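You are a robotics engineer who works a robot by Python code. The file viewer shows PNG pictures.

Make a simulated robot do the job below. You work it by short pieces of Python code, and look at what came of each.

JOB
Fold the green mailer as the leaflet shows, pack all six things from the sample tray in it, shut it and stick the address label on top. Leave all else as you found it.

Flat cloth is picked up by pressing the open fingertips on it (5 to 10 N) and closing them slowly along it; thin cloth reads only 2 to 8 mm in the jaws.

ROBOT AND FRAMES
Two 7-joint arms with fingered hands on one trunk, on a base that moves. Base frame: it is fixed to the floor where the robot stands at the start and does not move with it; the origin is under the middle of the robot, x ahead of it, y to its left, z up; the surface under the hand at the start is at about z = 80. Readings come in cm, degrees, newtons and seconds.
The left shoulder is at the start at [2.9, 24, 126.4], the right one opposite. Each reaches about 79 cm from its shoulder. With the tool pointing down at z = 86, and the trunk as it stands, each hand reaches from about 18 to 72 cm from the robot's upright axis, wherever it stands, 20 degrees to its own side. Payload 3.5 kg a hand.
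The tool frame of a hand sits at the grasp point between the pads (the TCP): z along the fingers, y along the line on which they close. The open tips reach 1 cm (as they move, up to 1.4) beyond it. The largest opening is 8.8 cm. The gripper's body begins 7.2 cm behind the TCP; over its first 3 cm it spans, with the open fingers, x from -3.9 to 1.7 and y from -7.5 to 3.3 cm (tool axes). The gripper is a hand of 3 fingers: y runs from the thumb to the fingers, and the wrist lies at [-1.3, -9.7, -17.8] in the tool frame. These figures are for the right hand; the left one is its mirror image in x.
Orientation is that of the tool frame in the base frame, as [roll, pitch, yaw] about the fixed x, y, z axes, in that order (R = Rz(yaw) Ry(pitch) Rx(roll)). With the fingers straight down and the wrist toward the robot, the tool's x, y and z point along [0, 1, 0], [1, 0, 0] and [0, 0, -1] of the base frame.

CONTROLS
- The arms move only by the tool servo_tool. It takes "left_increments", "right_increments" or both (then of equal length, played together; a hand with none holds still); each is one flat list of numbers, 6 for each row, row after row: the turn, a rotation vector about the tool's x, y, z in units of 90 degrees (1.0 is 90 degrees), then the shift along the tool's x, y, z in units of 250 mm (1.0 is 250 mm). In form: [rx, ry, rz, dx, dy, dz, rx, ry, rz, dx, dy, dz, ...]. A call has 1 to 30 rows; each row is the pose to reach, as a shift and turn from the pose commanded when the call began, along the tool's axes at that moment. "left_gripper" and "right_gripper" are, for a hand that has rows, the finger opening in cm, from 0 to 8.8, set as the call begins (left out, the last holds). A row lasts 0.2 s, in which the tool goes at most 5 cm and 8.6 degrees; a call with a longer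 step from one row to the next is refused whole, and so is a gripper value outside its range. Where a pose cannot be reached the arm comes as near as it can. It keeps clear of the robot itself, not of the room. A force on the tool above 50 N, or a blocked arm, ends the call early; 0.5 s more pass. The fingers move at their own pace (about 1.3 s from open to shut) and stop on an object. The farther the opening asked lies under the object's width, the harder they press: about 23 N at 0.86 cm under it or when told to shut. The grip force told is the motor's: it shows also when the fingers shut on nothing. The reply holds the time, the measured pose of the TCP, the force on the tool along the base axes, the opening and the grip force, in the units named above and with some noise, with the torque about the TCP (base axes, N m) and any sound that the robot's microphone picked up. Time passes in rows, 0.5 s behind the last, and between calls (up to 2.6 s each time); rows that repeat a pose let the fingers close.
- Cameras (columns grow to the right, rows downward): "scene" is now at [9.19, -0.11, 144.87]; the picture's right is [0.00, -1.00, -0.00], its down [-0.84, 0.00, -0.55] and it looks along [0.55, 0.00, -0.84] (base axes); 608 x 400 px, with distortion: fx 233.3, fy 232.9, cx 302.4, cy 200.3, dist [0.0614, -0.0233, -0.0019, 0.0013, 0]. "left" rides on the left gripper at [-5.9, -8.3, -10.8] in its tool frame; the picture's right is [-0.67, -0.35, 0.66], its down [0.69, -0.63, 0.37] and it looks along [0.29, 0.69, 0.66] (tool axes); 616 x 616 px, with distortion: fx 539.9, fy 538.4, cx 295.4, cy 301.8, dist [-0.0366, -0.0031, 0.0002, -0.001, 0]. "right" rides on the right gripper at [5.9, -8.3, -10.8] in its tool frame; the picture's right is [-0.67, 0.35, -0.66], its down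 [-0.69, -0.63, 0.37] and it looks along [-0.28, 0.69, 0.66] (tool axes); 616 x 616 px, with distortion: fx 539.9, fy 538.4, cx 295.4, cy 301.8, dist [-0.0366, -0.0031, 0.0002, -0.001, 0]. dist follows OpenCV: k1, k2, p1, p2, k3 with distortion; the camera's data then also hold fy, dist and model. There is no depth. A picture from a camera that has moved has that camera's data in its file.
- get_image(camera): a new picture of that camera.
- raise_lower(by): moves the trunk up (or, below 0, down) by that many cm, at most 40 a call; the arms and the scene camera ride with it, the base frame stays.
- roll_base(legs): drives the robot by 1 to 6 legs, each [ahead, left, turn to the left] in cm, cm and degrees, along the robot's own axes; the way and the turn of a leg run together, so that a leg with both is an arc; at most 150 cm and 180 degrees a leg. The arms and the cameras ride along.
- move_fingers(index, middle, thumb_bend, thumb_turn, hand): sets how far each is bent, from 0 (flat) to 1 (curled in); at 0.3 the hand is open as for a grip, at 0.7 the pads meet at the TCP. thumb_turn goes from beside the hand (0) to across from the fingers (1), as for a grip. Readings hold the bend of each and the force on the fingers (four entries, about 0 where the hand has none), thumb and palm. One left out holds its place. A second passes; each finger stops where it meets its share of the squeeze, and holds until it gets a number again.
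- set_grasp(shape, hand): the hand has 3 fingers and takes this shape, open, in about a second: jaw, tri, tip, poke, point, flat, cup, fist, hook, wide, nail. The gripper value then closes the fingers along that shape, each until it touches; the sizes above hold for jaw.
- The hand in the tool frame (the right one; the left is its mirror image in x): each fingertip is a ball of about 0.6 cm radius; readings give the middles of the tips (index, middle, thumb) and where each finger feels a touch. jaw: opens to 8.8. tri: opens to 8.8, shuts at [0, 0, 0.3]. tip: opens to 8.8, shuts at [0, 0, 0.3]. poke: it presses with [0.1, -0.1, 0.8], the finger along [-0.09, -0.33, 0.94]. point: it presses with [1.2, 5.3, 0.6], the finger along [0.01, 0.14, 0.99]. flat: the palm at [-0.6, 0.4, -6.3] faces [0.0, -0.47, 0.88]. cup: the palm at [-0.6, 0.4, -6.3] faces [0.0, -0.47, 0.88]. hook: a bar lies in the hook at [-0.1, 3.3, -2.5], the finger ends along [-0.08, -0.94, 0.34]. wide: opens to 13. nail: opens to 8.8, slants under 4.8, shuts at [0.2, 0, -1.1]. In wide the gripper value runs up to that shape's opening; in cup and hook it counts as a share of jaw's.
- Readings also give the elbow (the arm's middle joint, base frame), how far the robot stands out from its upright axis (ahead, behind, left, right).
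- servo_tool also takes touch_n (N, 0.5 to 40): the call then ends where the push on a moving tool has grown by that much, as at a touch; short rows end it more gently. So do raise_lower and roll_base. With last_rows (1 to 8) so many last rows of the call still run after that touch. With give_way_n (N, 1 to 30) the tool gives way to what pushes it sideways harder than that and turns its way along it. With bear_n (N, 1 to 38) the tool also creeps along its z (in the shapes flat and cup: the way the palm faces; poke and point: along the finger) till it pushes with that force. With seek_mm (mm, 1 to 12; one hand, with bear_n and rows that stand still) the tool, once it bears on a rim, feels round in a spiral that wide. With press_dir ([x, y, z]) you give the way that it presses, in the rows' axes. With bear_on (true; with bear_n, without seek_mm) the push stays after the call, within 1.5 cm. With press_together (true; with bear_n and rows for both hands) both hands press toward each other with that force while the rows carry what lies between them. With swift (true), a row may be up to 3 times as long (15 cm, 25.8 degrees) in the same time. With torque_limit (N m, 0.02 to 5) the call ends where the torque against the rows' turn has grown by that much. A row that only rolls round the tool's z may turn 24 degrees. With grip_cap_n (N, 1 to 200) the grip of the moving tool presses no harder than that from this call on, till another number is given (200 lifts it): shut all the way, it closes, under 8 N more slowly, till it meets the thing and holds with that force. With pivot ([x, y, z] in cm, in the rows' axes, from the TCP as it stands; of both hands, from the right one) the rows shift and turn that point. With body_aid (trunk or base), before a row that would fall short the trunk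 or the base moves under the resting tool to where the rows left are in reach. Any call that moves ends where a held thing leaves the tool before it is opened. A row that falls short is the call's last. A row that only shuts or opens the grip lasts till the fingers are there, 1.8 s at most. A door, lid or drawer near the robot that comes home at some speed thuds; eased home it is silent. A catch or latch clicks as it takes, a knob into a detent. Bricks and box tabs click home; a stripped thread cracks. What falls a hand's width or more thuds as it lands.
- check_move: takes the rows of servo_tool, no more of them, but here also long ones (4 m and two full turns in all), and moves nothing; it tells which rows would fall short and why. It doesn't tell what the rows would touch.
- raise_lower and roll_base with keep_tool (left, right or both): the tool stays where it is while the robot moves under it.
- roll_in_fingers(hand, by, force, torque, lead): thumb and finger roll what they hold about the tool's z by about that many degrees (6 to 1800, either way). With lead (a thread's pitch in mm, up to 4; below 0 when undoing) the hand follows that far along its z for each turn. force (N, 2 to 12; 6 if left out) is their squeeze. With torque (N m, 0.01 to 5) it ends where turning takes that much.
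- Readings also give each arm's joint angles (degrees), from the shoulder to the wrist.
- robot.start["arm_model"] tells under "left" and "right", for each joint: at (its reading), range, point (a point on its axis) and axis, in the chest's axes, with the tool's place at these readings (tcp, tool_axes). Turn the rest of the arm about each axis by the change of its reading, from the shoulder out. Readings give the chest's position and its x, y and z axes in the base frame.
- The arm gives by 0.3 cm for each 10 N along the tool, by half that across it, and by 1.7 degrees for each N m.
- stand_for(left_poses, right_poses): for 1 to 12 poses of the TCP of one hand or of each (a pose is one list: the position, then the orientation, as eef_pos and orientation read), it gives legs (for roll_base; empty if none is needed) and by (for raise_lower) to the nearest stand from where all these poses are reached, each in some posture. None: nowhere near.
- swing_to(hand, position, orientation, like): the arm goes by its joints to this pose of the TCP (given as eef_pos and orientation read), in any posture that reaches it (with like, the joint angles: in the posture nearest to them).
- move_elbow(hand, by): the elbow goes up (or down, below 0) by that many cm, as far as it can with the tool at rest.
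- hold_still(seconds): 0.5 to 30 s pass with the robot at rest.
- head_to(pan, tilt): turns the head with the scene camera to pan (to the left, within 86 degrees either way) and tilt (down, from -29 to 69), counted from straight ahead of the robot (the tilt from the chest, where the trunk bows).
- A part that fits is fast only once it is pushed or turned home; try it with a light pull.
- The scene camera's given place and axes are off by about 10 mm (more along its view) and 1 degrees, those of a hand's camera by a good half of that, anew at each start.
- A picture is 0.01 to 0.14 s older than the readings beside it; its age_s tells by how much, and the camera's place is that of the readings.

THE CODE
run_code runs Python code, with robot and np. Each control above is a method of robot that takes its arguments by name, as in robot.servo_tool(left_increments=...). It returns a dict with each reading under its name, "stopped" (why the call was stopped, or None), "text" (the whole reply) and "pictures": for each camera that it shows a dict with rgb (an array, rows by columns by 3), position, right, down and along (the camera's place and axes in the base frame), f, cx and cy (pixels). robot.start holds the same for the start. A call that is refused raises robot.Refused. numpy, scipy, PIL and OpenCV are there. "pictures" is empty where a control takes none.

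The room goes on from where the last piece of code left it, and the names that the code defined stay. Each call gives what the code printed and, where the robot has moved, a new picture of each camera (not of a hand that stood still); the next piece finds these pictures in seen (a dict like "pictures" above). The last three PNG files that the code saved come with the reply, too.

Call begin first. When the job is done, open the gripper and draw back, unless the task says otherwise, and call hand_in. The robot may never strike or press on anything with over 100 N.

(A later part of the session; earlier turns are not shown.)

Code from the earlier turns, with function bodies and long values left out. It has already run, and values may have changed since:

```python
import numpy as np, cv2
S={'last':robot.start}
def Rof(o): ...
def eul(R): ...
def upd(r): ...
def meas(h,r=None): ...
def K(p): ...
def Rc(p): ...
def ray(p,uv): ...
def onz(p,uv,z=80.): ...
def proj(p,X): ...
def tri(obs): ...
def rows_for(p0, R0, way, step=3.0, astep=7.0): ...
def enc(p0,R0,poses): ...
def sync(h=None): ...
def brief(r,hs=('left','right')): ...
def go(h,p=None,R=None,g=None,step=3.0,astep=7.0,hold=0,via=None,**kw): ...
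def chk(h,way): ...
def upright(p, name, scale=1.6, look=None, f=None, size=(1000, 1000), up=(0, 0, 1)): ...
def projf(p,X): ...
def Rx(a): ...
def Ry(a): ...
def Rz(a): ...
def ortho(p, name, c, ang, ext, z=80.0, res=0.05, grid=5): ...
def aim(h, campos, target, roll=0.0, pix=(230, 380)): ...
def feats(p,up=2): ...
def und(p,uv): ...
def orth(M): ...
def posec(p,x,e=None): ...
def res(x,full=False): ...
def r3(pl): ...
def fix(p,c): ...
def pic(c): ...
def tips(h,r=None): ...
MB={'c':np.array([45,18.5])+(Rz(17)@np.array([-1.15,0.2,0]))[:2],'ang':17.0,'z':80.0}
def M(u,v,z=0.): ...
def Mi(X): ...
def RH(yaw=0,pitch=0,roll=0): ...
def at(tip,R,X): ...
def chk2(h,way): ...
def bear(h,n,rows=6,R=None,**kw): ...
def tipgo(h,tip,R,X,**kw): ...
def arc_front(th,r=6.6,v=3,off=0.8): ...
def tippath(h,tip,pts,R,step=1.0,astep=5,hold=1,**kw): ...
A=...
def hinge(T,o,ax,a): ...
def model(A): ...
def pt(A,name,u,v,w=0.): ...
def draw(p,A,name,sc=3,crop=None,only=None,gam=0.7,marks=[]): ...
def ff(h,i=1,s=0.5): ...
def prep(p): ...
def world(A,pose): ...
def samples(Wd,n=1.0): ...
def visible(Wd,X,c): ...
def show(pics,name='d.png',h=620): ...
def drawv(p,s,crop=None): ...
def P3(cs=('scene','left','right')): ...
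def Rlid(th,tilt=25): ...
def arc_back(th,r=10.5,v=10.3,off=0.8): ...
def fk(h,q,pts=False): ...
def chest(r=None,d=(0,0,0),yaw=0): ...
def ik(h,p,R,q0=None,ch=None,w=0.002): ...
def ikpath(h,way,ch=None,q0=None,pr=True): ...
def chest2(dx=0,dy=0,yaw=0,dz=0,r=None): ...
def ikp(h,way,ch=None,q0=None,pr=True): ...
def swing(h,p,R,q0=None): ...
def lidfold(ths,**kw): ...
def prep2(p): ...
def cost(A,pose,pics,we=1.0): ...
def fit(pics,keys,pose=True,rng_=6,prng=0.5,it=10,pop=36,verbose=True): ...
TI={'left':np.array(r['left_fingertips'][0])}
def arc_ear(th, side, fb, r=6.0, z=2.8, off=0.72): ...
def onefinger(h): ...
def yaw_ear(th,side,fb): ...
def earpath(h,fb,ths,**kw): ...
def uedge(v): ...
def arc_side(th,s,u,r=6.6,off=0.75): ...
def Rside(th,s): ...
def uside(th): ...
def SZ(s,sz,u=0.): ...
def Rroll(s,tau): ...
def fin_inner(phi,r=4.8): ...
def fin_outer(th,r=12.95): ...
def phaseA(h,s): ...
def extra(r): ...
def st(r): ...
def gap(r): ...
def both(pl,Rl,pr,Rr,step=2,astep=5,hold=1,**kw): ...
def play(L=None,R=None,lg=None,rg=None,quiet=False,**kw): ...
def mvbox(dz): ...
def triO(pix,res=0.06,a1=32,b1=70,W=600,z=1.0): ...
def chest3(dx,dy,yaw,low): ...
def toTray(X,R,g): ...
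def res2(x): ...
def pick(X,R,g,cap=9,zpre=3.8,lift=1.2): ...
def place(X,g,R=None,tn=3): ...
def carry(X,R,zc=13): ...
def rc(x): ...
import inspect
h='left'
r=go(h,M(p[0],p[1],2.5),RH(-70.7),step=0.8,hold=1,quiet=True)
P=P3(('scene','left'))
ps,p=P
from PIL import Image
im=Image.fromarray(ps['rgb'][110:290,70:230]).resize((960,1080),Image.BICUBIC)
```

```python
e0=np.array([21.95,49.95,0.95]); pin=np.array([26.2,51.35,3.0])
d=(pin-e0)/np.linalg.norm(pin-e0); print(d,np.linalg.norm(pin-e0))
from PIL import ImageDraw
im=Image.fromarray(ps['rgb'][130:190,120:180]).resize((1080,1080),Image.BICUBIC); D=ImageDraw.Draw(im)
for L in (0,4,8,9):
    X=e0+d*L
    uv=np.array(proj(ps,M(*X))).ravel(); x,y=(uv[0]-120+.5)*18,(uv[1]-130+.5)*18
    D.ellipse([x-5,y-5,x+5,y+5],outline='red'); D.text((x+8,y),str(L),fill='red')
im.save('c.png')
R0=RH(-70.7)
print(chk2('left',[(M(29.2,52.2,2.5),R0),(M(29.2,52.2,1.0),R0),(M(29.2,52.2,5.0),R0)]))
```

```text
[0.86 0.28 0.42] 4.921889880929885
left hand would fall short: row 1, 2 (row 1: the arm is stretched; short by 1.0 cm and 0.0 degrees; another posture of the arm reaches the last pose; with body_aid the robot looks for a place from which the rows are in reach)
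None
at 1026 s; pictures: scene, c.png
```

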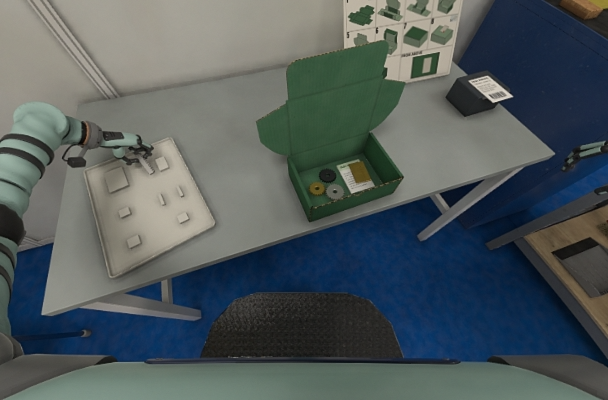

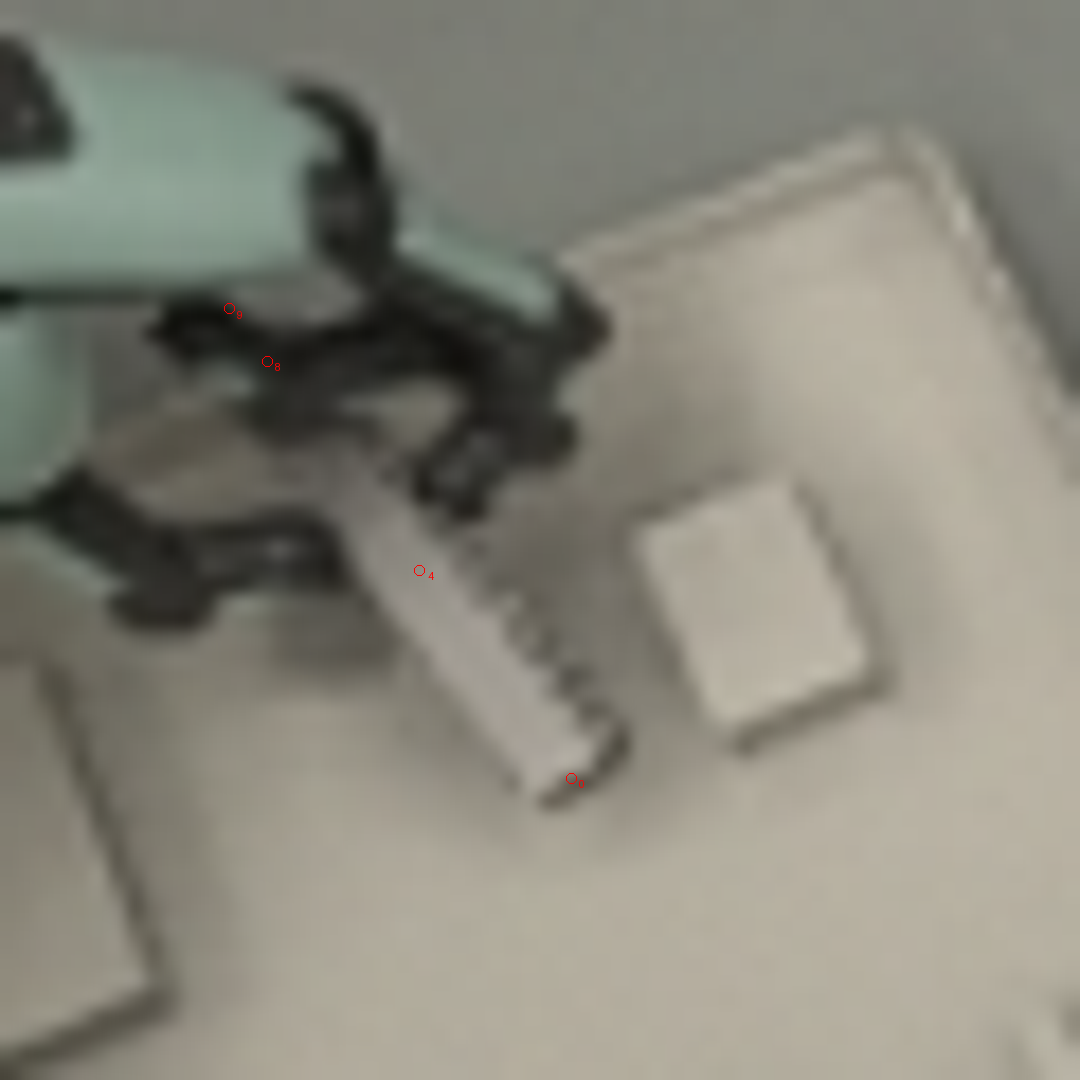

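```python
for nm,uv in dict(FL=(210,375),FR=(315,340),NR=(352,452),NL=(243,492),rack=(490,374),blkNL=(548,363),blkNR=(590,348)).items():
    print(nm,Mi(onz(ps,(70+uv[0]/6-.5,110+uv[1]/6-.5),81.0)).round(2))
def rp(a,extra_=0):
    # pinch pose when the rack points along a (deg) from its near end
    return M(21.95+(4.45+extra_)*np.cos(np.radians(a)),49.9+(4.45+extra_)*np.sin(np.radians(a)),2.5),RH(a-90)
print(Mi(rp(19.3)[0]))
chk2('left',[rp(a) for a in (30,45,60,75,85)])
```

```text
FL [26.56 62.02  1.  ]
FR [27.14 57.48  1.  ]
NR [19.69 56.02  1.  ]
NL [19.03 60.53  1.  ]
rack [22.24 49.93  1.  ]
blkNL [22.   47.33  1.  ]
blkNR [22.27 45.39  1.  ]
[26.15 51.37  2.5 ]
every row is in reach
at 1026 s; pictures: scene
```

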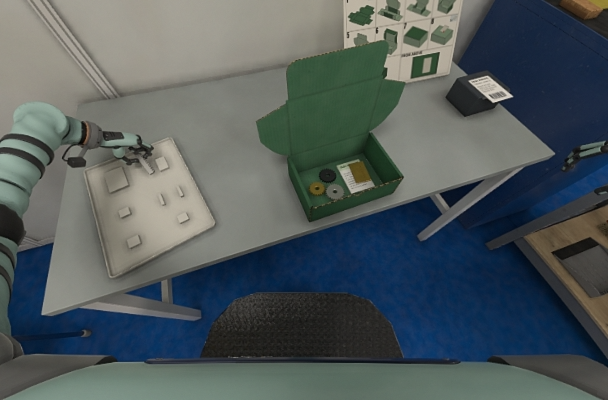

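```python
for a,ex in ((40,0.1),(62,0.3),(85,0.7)):
    X,R=rp(a,ex); X=X.copy(); X[2]=82.0
    r=go(h,X,R,step=1.0,astep=6,quiet=True)
    print(r['stopped'],r['left_finger forces'],r['left_grip_width'])
extra(r)
```

```text
None [3.4, 0.0, 0.0, 0.1, 3.4, 0.1] 0.96
None [4.6, 0.1, 0.1, 0.1, 4.5, 0.0] 0.88
None [4.5, 0.0, 0.0, 0.1, 4.5, 0.1] 0.86
at 1029 s; pictures: scene, left
```

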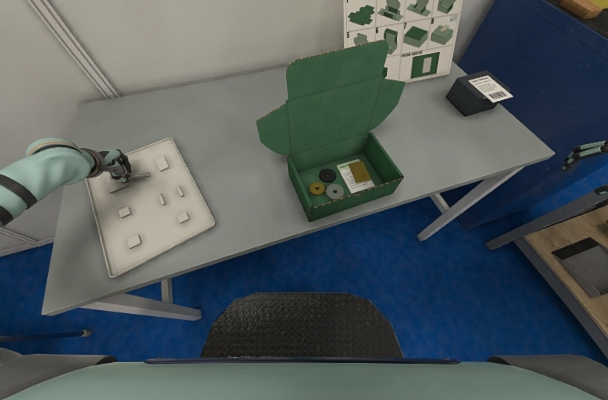

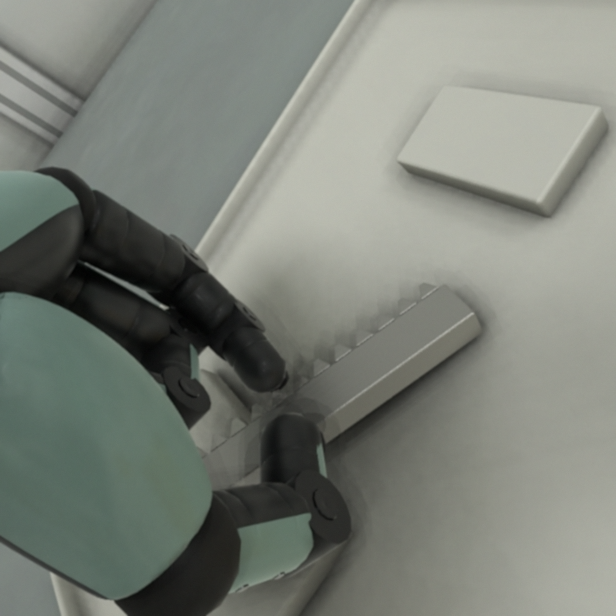

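```python
X,R=rp(85,0.7); X=X.copy(); X[2]=80.45
r=go(h,X,R,step=0.2,touch_n=2.0,quiet=True)
print(r['stopped'],Mi(meas(h)[0]),r['left_finger forces'],r['left_grip_width'],r['left_contact_force'])
r=go(h,g=2.6,hold=4,quiet=True)
X[2]=85
r=go(h,X,R,step=1.0,hold=1,quiet=True); extra(r)
```

```text
L pos [49.34, 76.51, 81.21] ori [180.0, 0.0, 100.1] F [-0.7, 0.8, -0.1] w 0.86 gf 5.3
STOPPED: stopped in row 6 (left hand): the force on the tool changed by as much as was asked; the commanded pose now lies on the row's line, as far along as the tool got
stopped in row 6 (left hand): the force on the tool changed by as much as was asked; the commanded pose now lies on the row's line, as far along as the tool got [22.36 55.03  1.21] [4.2, 0.1, 0.1, 0.0, 4.2, 0.0] 0.86 [-0.7, 0.8, -0.1]
at 1034 s; pictures: scene, left
```

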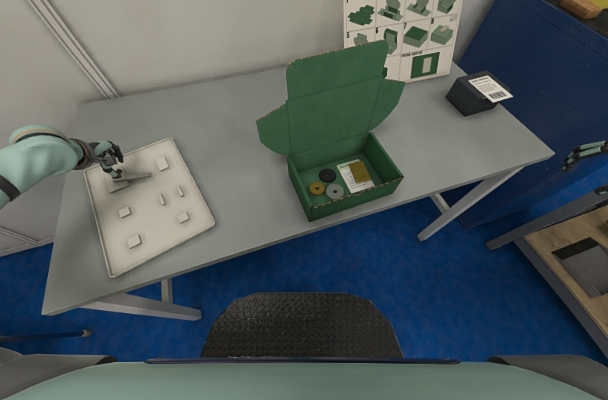

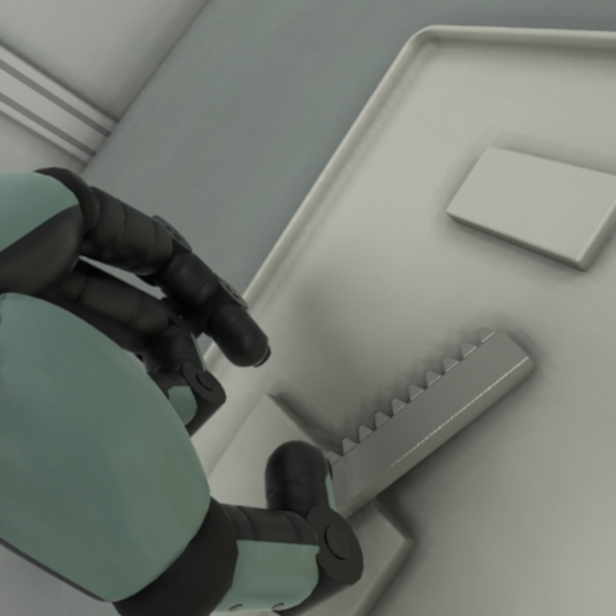

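```python
r=go(h,M(22.0,59,7.0),RH(-5),step=2,quiet=True,grip_cap_n=200)
r=robot.set_grasp(shape='jaw',hand=h); upd(r)
r=go(h,M(22.0,59,7.0),RH(-5),g=6,hold=3,quiet=True)
p=pic('left'); Image.fromarray(p['rgb']).resize((1232,1232),Image.BICUBIC).save('c.png')
```

```text
at 1038 s; pictures: scene, left, c.png
```

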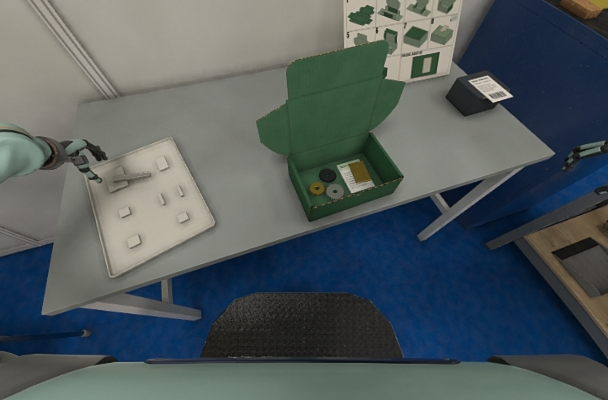

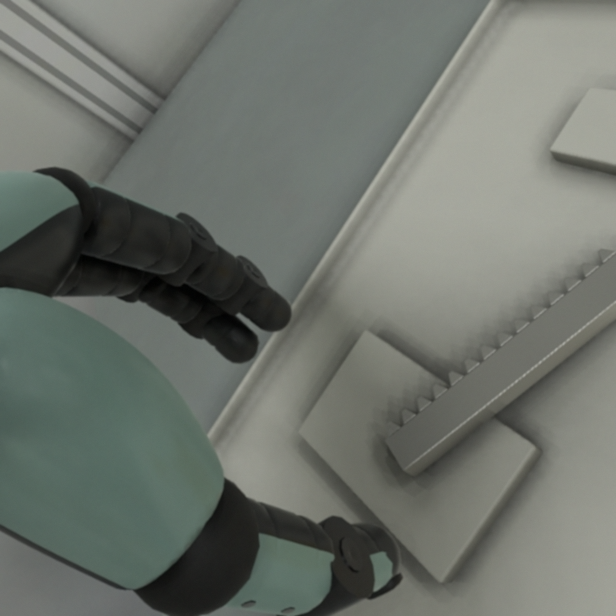

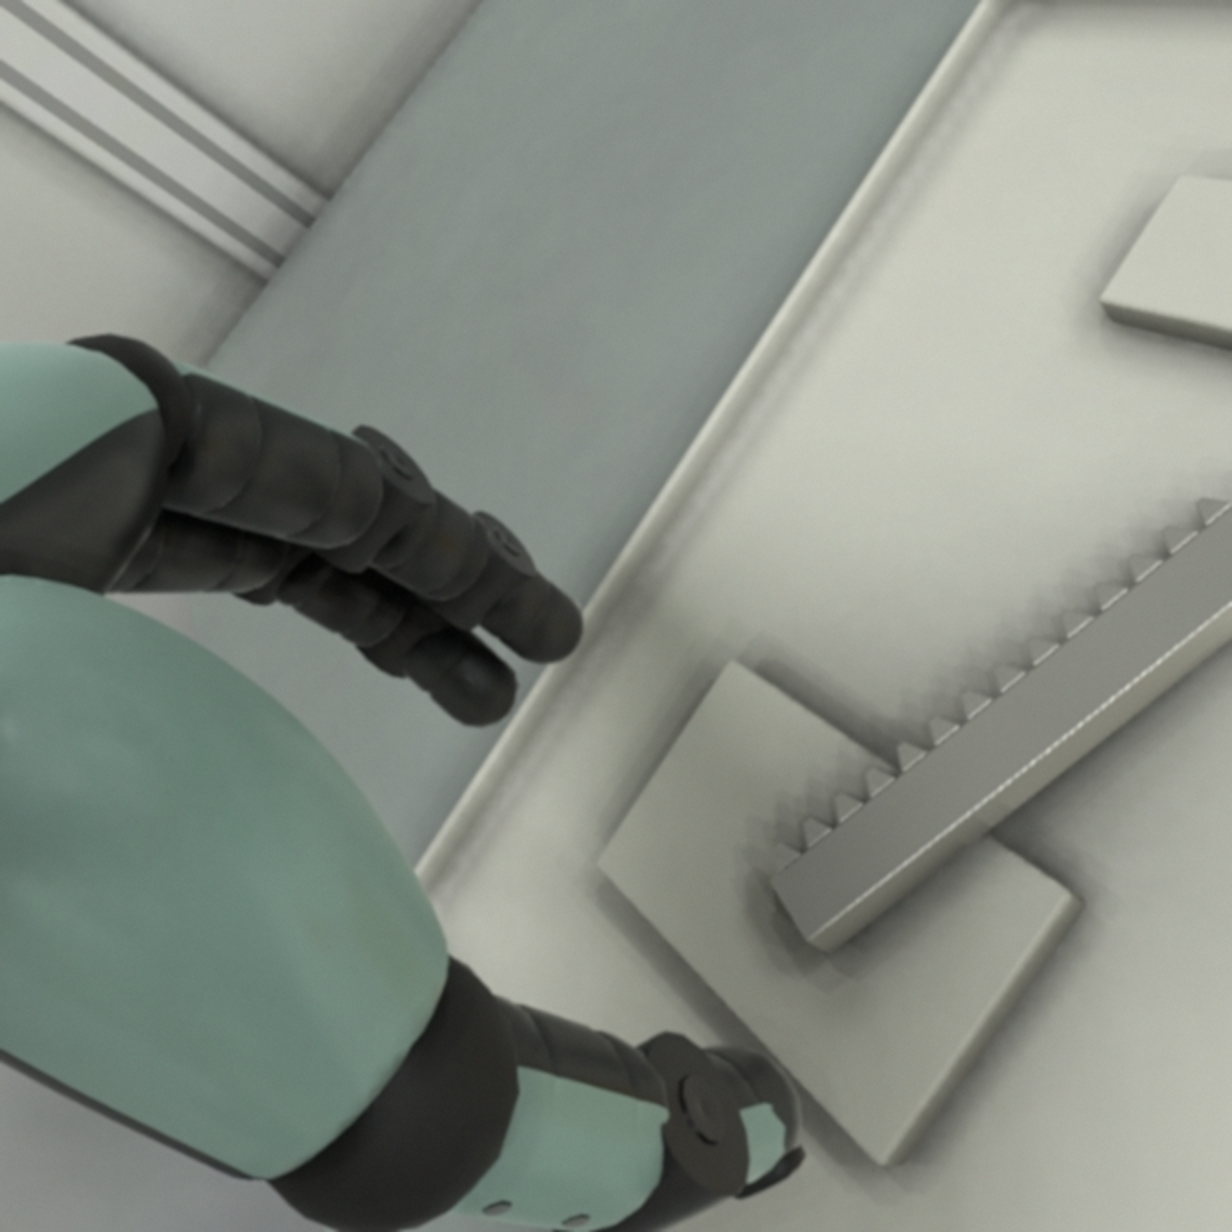

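```python
for nm,uv,z in (('endT',(772,878),1.8),('endF',(815,942),1.8),('edgeF',(1230,608),1.05),('edgeT',(1230,505),1.05),('rest FR',(735,660),0.97),('rest NR',(1078,897),0.97),('rest NL',(885,1163),0.97)):
    print(nm,Mi(onz(p,(uv[0]/2-.25,uv[1]/2-.25),80+z)).round(2))
r=go(h,M(22.4,54.4,3.5),RH(-5),g=4,step=2,hold=2,quiet=True)
p=pic('left'); Image.fromarray(p['rgb']).resize((1232,1232),Image.BICUBIC).save('c.png')
```

```text
endT [22.87 59.36  1.8 ]
endF [21.59 59.39  1.8 ]
edgeF [21.2  51.78  1.05]
edgeT [22.3  50.59  1.05]
rest FR [27.14 57.72  0.97]
rest NR [19.78 56.13  0.97]
rest NL [18.85 60.73  0.97]
at 1039 s; pictures: scene, left, c.png
```

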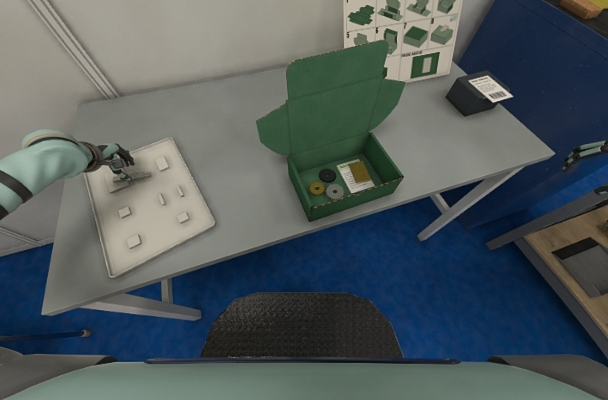

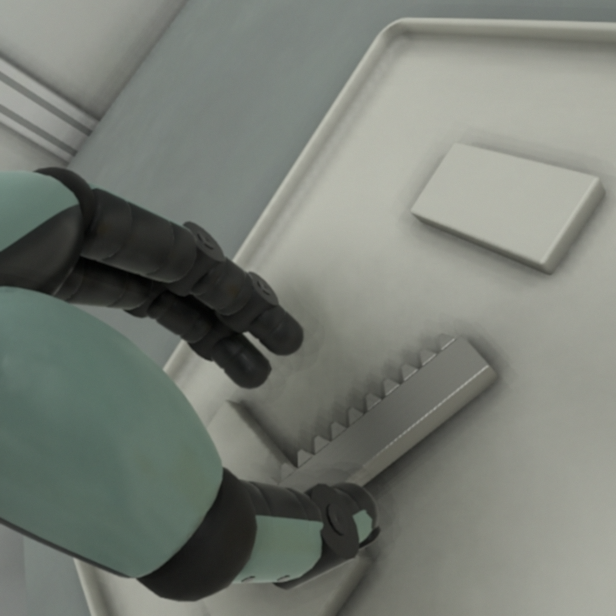

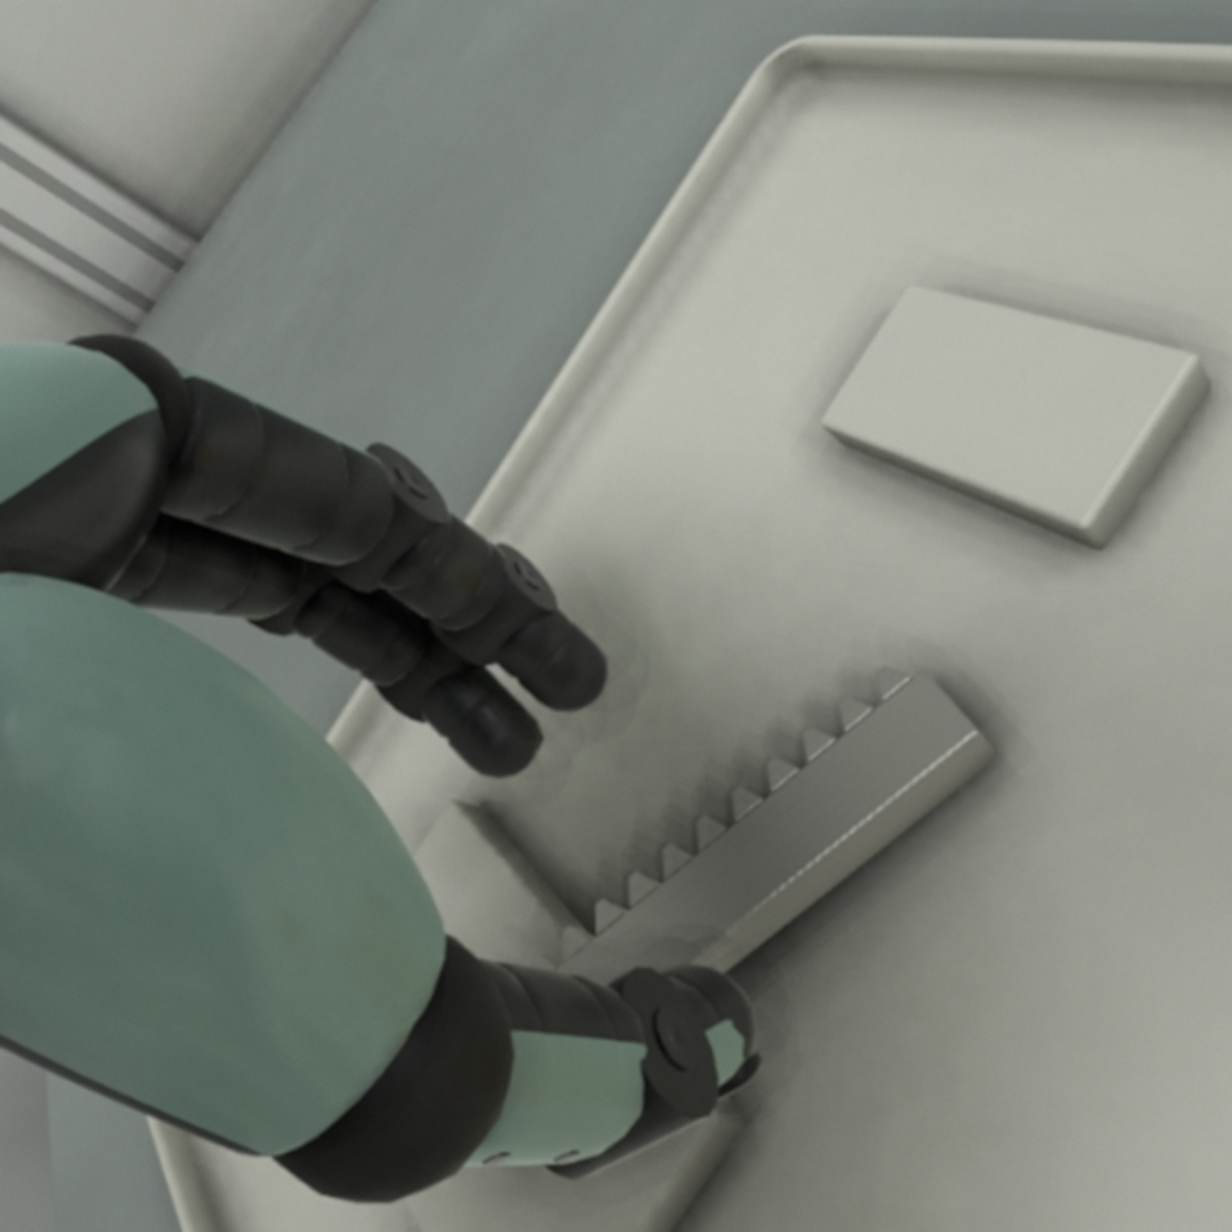

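```python
for nm,uv,z in (('endT',(930,672),1.0),('endF',(978,735),1.0),('edgeF',(720,925),1.5)):
    print(nm,Mi(onz(p,(uv[0]/2-.25,uv[1]/2-.25),80+z)).round(2))
R=RH(-3)
r=go(h,M(22.15,54.7,2.0),R,g=3.2,step=1,hold=2,quiet=True)
r=go(h,M(22.15,54.7,1.1),R,step=0.1,touch_n=2.5,quiet=True)
z=Mi(meas(h)[0])[2]; print(z,r['stopped'])
r=go(h,M(22.15,54.7,max(z+0.08,1.3)),R,hold=1,quiet=True)
r=go(h,g=0,hold=8,grip_cap_n=12,quiet=True)
print(r['left_finger forces'],r['left_grip_width'],r['left_contact_force'],[Mi(t).round(2) for t in tips(h)])
r=go(h,M(22.15,54.7,4),R,step=0.8,hold=2,quiet=True)
print(r['stopped'],r['left_finger forces'],r['left_grip_width'],r['left_contact_force']); extra(r)
```

```text
endT [22.27 50.44  1.  ]
endF [21.19 50.58  1.  ]
edgeF [21.54 54.54  1.5 ]
L pos [49.12, 76.23, 81.49] ori [-180.0, 0.0, 101.3] F [-1.0, 0.8, 2.3] w 3.26 gf 0.0
STOPPED: stopped in row 8 (left hand): the force on the tool changed by as much as was asked; the commanded pose now lies on the row's line, as far along as the tool got
1.489999999999995 stopped in row 8 (left hand): the force on the tool changed by as much as was asked; the commanded pose now lies on the row's line, as far along as the tool got
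[7.1, 4.0, 0.0, 0.0, 11.1, 0.0] 1.1 [1.6, 0.0, 1.1] [array([23.18, 54.01,  1.18]), array([23.42, 55.66,  1.09]), array([20.94, 54.69,  1.31])]
None [7.0, 3.9, 0.1, 0.0, 11.0, 0.0] 1.1 [0.6, -0.1, -0.5]
at 1047 s; pictures: scene, left
```

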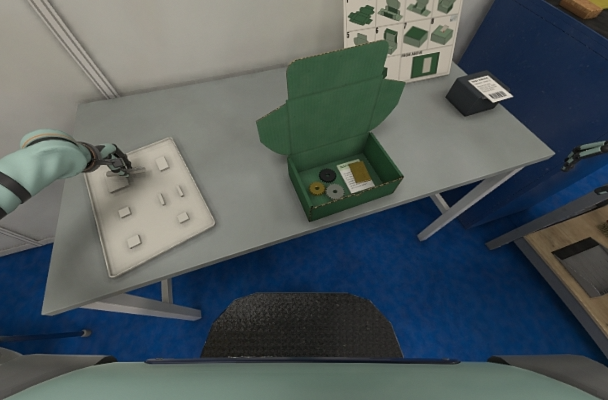

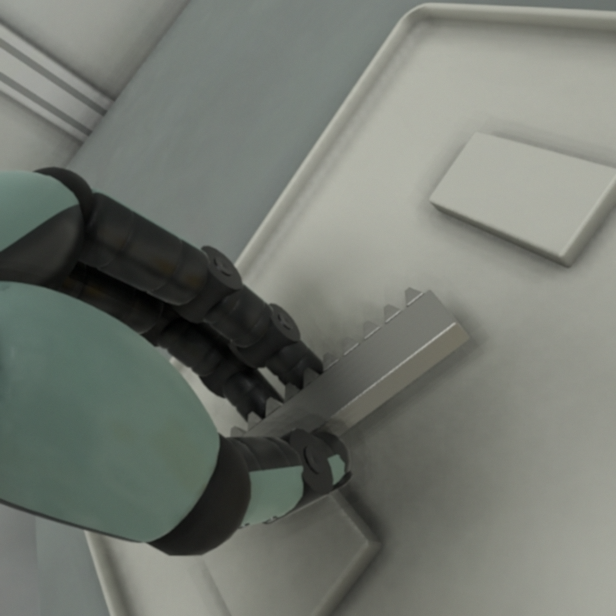

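```python
way=[(M(18,50,6),RH(-20)),(M(4,32,9),RH(-75)),(M(0,23,13),RH(-90)),(M(0.5,2,13),RH(-90)),(M(1,-1.3,9),RH(-90)),(M(1,-1.3,4),RH(-90))]
chk2(h,way+[(M(1,-1.3,1.2),RH(-90))])
for X,R in way:
    r=go(h,X,R,step=3,astep=7,quiet=True)
    if r['stopped'] or r['left_grip_width']<0.6: print('!!',r['stopped']); break
print(Mi(meas(h)[0]),r['left_finger forces'],r['left_grip_width'],r['left_contact_force']); extra(r)
```

```text
every row is in reach
[ 1.2  -1.3   4.23] [7.3, 4.0, 0.0, 0.0, 11.5, 0.1] 1.16 [-0.3, -0.3, -0.3]
at 1057 s; pictures: scene, left
```

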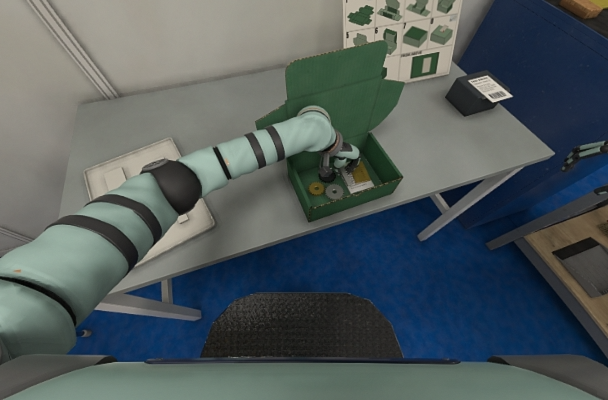

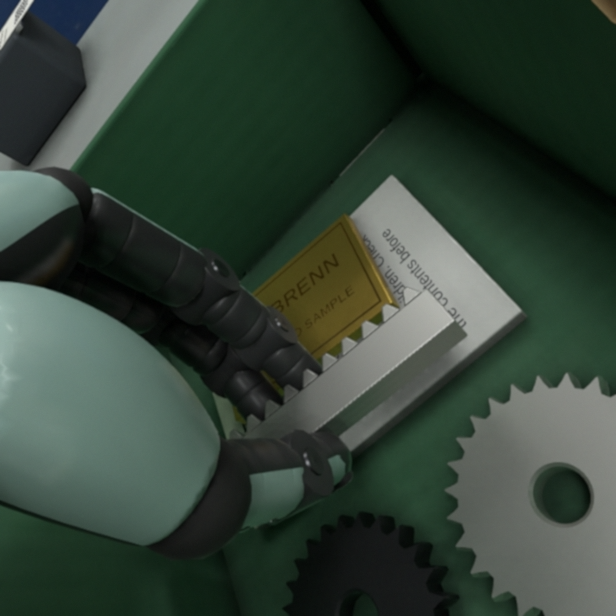

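```python
R=RH(-90)
r=go(h,M(1,-1.5,2.4),R,step=0.8,quiet=True)
r=go(h,M(1,-1.5,1.0),R,step=0.1,touch_n=2.5,quiet=True)
print(Mi(meas(h)[0]),r['stopped'],r['left_finger forces'])
r=go(h,g=2.2,hold=4,quiet=True); extra(r)
r=go(h,M(1,-1.5,6),R,step=1.0,quiet=True); extra(r)
r=go(h,M(0,2,13),R,step=2.0,g=4,hold=1,quiet=True,grip_cap_n=200); extra(r)
```

```text
L pos [43.08, 16.52, 81.84] ori [-179.9, 0.1, 14.5] F [-0.6, 0.4, 0.8] w 1.15 gf 12.3
STOPPED: stopped in row 10 (left hand): the force on the tool changed by as much as was asked; the commanded pose now lies on the row's line, as far along as the tool got
[ 0.99 -1.38  1.84] stopped in row 10 (left hand): the force on the tool changed by as much as was asked; the commanded pose now lies on the row's line, as far along as the tool got [7.8, 4.0, 0.0, 0.0, 11.2, 0.0]
at 1065 s; pictures: scene, left
```

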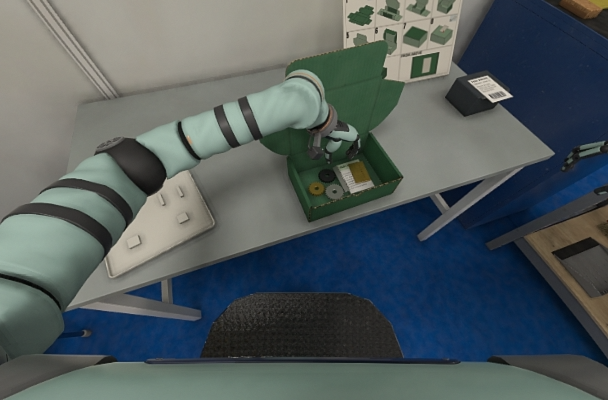

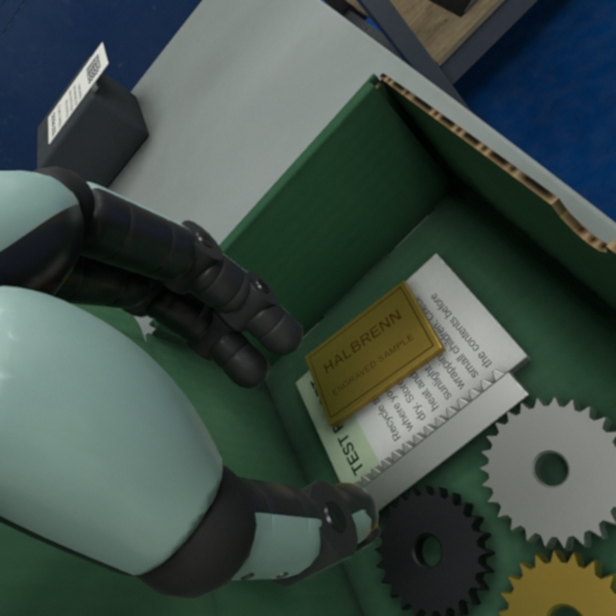

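```python
def base_pose():
    x,y,a=S['last']['robot x, y, heading']; return np.array([x,y]),a
def Bp(a,l,z):
    c,ang=base_pose(); return np.array([*(c+Rz(ang)[:2,:2]@np.array([a,l])),z])
r=go('left',M(-6,14,20),RH(-80),step=3,quiet=True)
print(Mi(Bp(36,-30,102)),Mi(Bp(36,30,102)))
hd=base_pose()[1]-MB['ang']
chk2('right',[(Bp(38,-32,102),RH(hd+60))])
chk2('left',[(Bp(38,30,102),RH(hd-55))])
r=go('right',Bp(38,-32,102),RH(hd+60),step=4,quiet=True)
r=go('left',Bp(38,30,102),RH(hd-55),step=4,quiet=True)
print(r['left_joint angles'],r['right_joint angles'],r['stands out'])
m=model(A); print(type(m), list(m.keys()) if isinstance(m,dict) else len(m))
print(m['Dl'] if isinstance(m,dict) and 'Dl' in m else '')
```

```text
[-19.05 -12.94  22.  ] [ 1.95 43.26 22.  ]
every row is in reach
every row is in reach
[19.7, 107.2, -19.5, 125.5, 131.7, -48.1, -17.1] [8.7, 87.6, 2.6, 120.3, 128.9, -74.0, -9.8] [42.4, 25.6, 60.2, 60.6]
<class 'dict'> ['base', 'F', 'B', 'L', 'T', 'eFl', 'eBl', 'Sl', 'Rl', 'Il', 'Dl', 'eFr', 'eBr', 'Sr', 'Rr', 'Ir', 'Dr']
(array([[ 0.05,  0.  , -1.  ,  7.98],
       [ 0.  ,  1.  ,  0.  ,  0.  ],
       [ 1.  ,  0.  ,  0.05, -8.1 ],
       [ 0.  ,  0.  ,  0.  ,  1.  ]]), [(16.6, 11.55), (17.3, 13.8), (19.5, 16.3), (23.3, 18.6), (29.2, 18.6), (31.6, 11.55)])
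at 1071 s; pictures: scene, right, left
```

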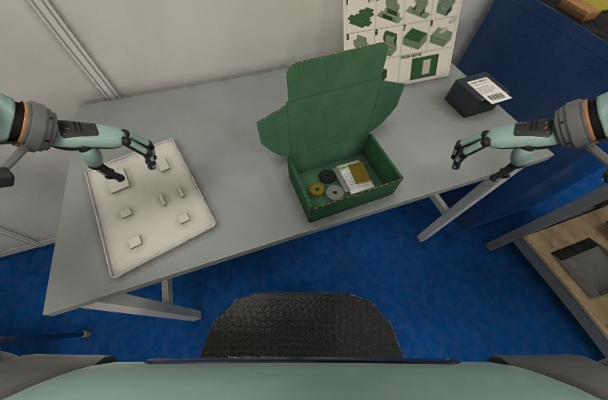

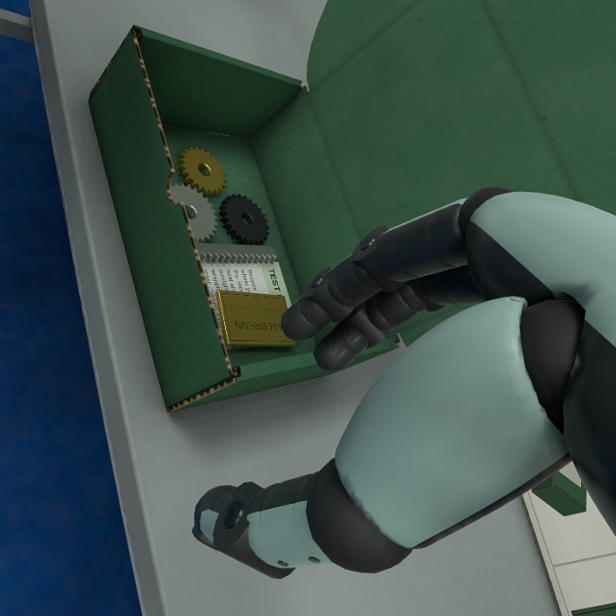

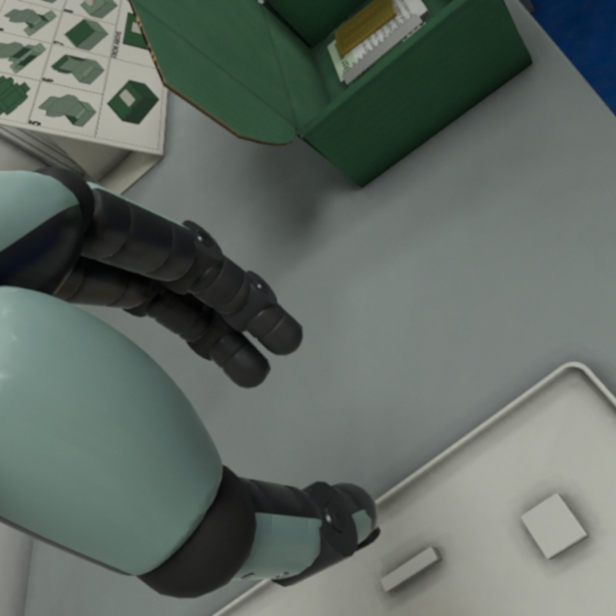

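```python
r=robot.raise_lower(by=8); upd(r); sync()
def drive_to(u,v,hd=0.0):
    c,ang=base_pose(); d=Rz(-ang)[:2,:2]@(M(u,v,0)[:2]-c)
    legs=[[float(d[0]),float(d[1]),0.0]]
    t=MB['ang']+hd-ang
    if abs(t)>0.5: legs.append([0.0,0.0,float(t)])
    r=robot.roll_base(legs=legs); upd(r); sync()
    c,ang=base_pose(); print('robot at',Mi([*c,80])[:2].round(1),'hd',round(ang-MB['ang'],1),r['stopped'])
    return r
r=drive_to(-48,0)
print(r['chest position'],Mi(meas('left')[0]),Mi(meas('right')[0]))
P=P3()
show(P,'d.png')
```

```text
robot at [-47.6   0.2] hd 0.5 None
[-5.88, 4.68, 125.96] [-10.29  30.26  30.19] [ -9.6  -31.81  29.96]
at 1076 s; pictures: scene, right, left, d.png
```

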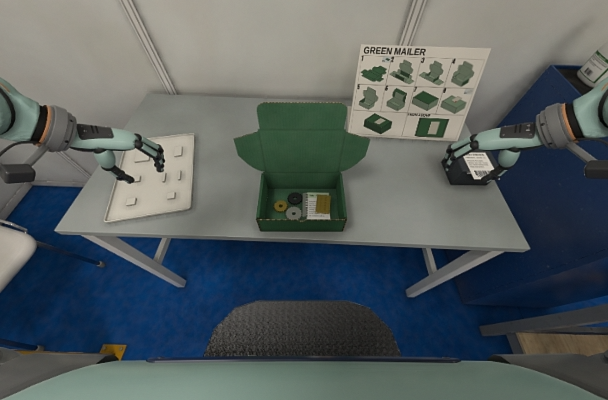

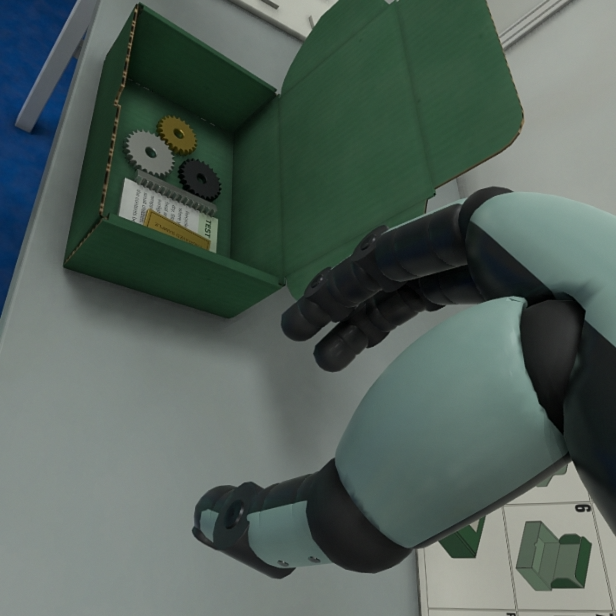

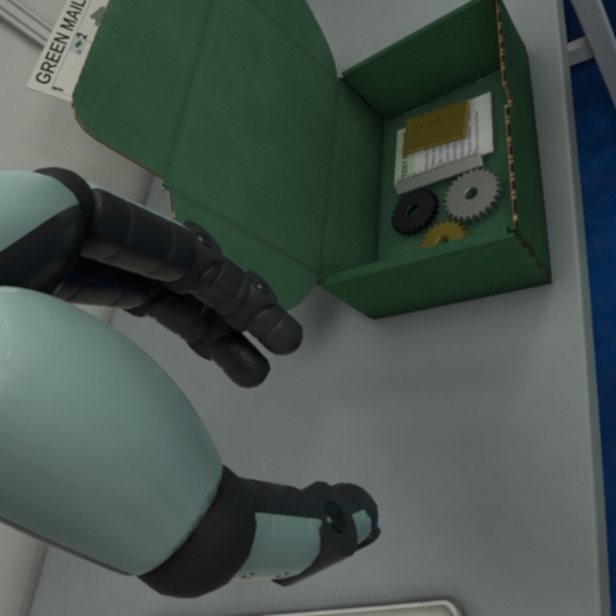

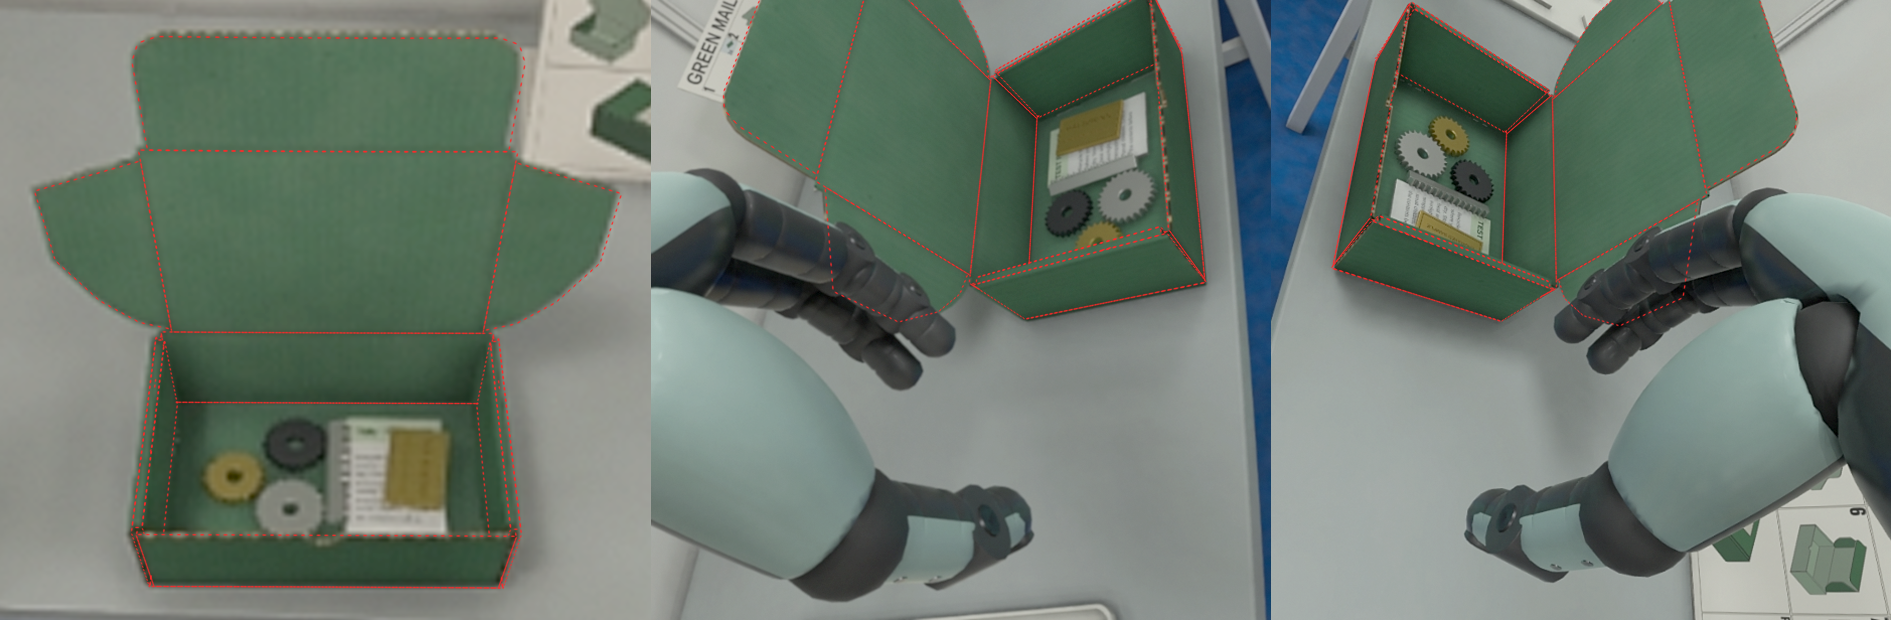

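```python
fit(P,['F','B','L','T','Dl','Dr'],rng_=3,prng=0.3)
print(MB,{k:round(float(A[k]),1) for k in ['F','B','L','T','Dl','Dr']})
r=drive_to(-42.5,0)
def lidpt(s,v=0.0):
    return np.array(pt(A,'L',16.3+s,v))
print(lidpt(0),lidpt(7),lidpt(16.1))
def dust(sg,psi,d=5.5,s=7.2,off=0.7):
    Hh=Mi(lidpt(s)) if lidpt(s)[2]>60 else lidpt(s)
    c,s_=np.cos(np.radians(psi)),np.sin(np.radians(psi))
    return (Hh[0]-d*s_+off*c, sg*(11.55+d*c+off*s_), Hh[2])
print(dust(1,0),dust(1,90),dust(1,116))
Rl=RH(-88)
chk2('left',[(at(TI['left'],Rl,M(*X)),Rl) for X in [(10.6,23,17),dust(1,-8),dust(1,45),dust(1,90),dust(1,120)]])
chk2('right',[(M(-8.3,-4,14),RH(0)),(M(-8.3,-4,5.5),RH(0))])
```

```text
pose [41.77 17.73 15.09] {'F': 88.6, 'B': 85.5, 'L': 0.4, 'T': 3.7, 'Dl': 0.8, 'Dr': 3.0} -2941.2
{'c': array([41.77, 17.73]), 'ang': 15.090791701001887, 'z': 80.0} {'F': 88.6, 'B': 85.5, 'L': 0.4, 'T': 3.7, 'Dl': 0.8, 'Dr': 3.0}
robot at [-42.8  -0.3] hd 0.1 None
[8.83 0.   8.18] [ 9.33  0.   15.16] [ 9.97  0.   24.24]
(np.float64(10.042033174843462), np.float64(17.05), np.float64(15.357200359108429)) (np.float64(3.842033174843463), np.float64(12.25), np.float64(15.357200359108429)) (np.float64(4.091806117445691), np.float64(9.76811452506949), np.float64(15.357200359108429))
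every row is in reach
every row is in reach
at 1077 s; pictures: scene, right, left
```

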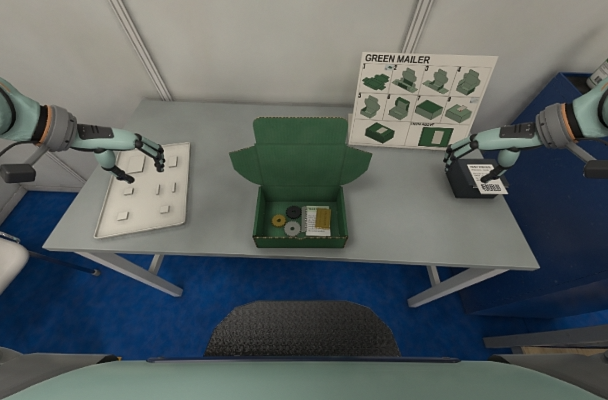

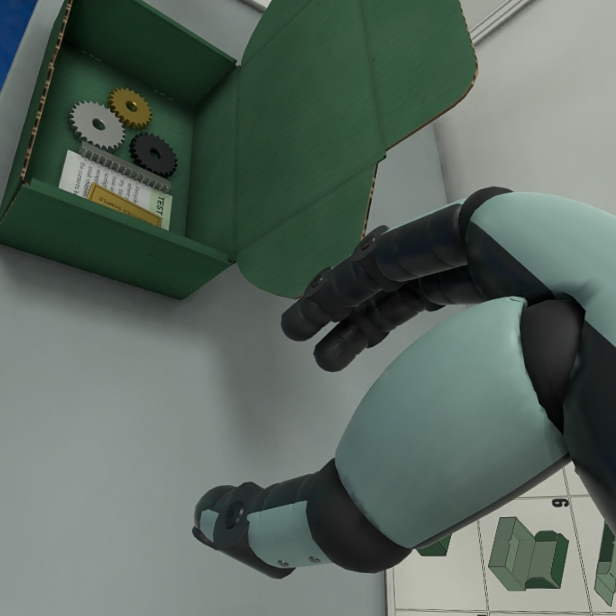

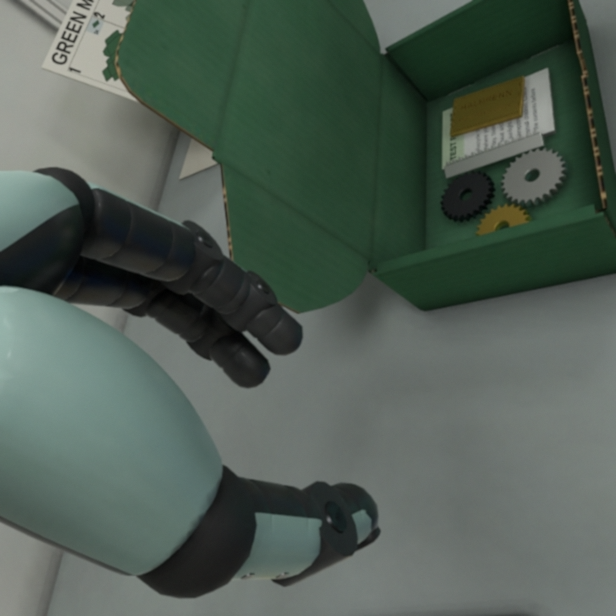

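```python
P=P3(); fit(P,['F','B','L','T','Dl','Dr'],rng_=3,prng=0.3)
r=go('right',M(-8.4,-4.5,16),RH(0),g=3.5,step=3,quiet=True)
r=go('left',M(-2,34,20),RH(-88),step=3,quiet=True)
onefinger('left'); print(TI['left'],S['last']['left_fingertips'])
r=go('right',M(-8.4,-4.5,10.5),RH(0),step=2,quiet=True)
r=tipgo('left',TI['left'],Rl,(11.0,23,15.4),step=2,quiet=True)
print(r['left_joint angles'],r['right_joint angles'])
```

```text
pose [41.79 17.9  15.11] {'F': 88.7, 'B': 85.0, 'L': 1.3, 'T': 1.0, 'Dl': 0.1, 'Dr': 2.7} -2900.0
[[-0.85, 7.85, -1.81], [0.79, -1.84, -2.07], [-3.19, 4.82, -3.88]] [0.01, 0.85, 0.33, 0.21]
[-0.85  7.85 -1.81] [[-0.85, 7.85, -1.81], [0.79, -1.84, -2.07], [-3.19, 4.82, -3.88]]
[52.0, 46.7, -37.3, 49.9, 130.5, -99.2, -57.3] [39.4, 29.0, -69.5, 123.1, 50.0, -122.4, 125.9]
at 1091 s; pictures: scene, right, left
```

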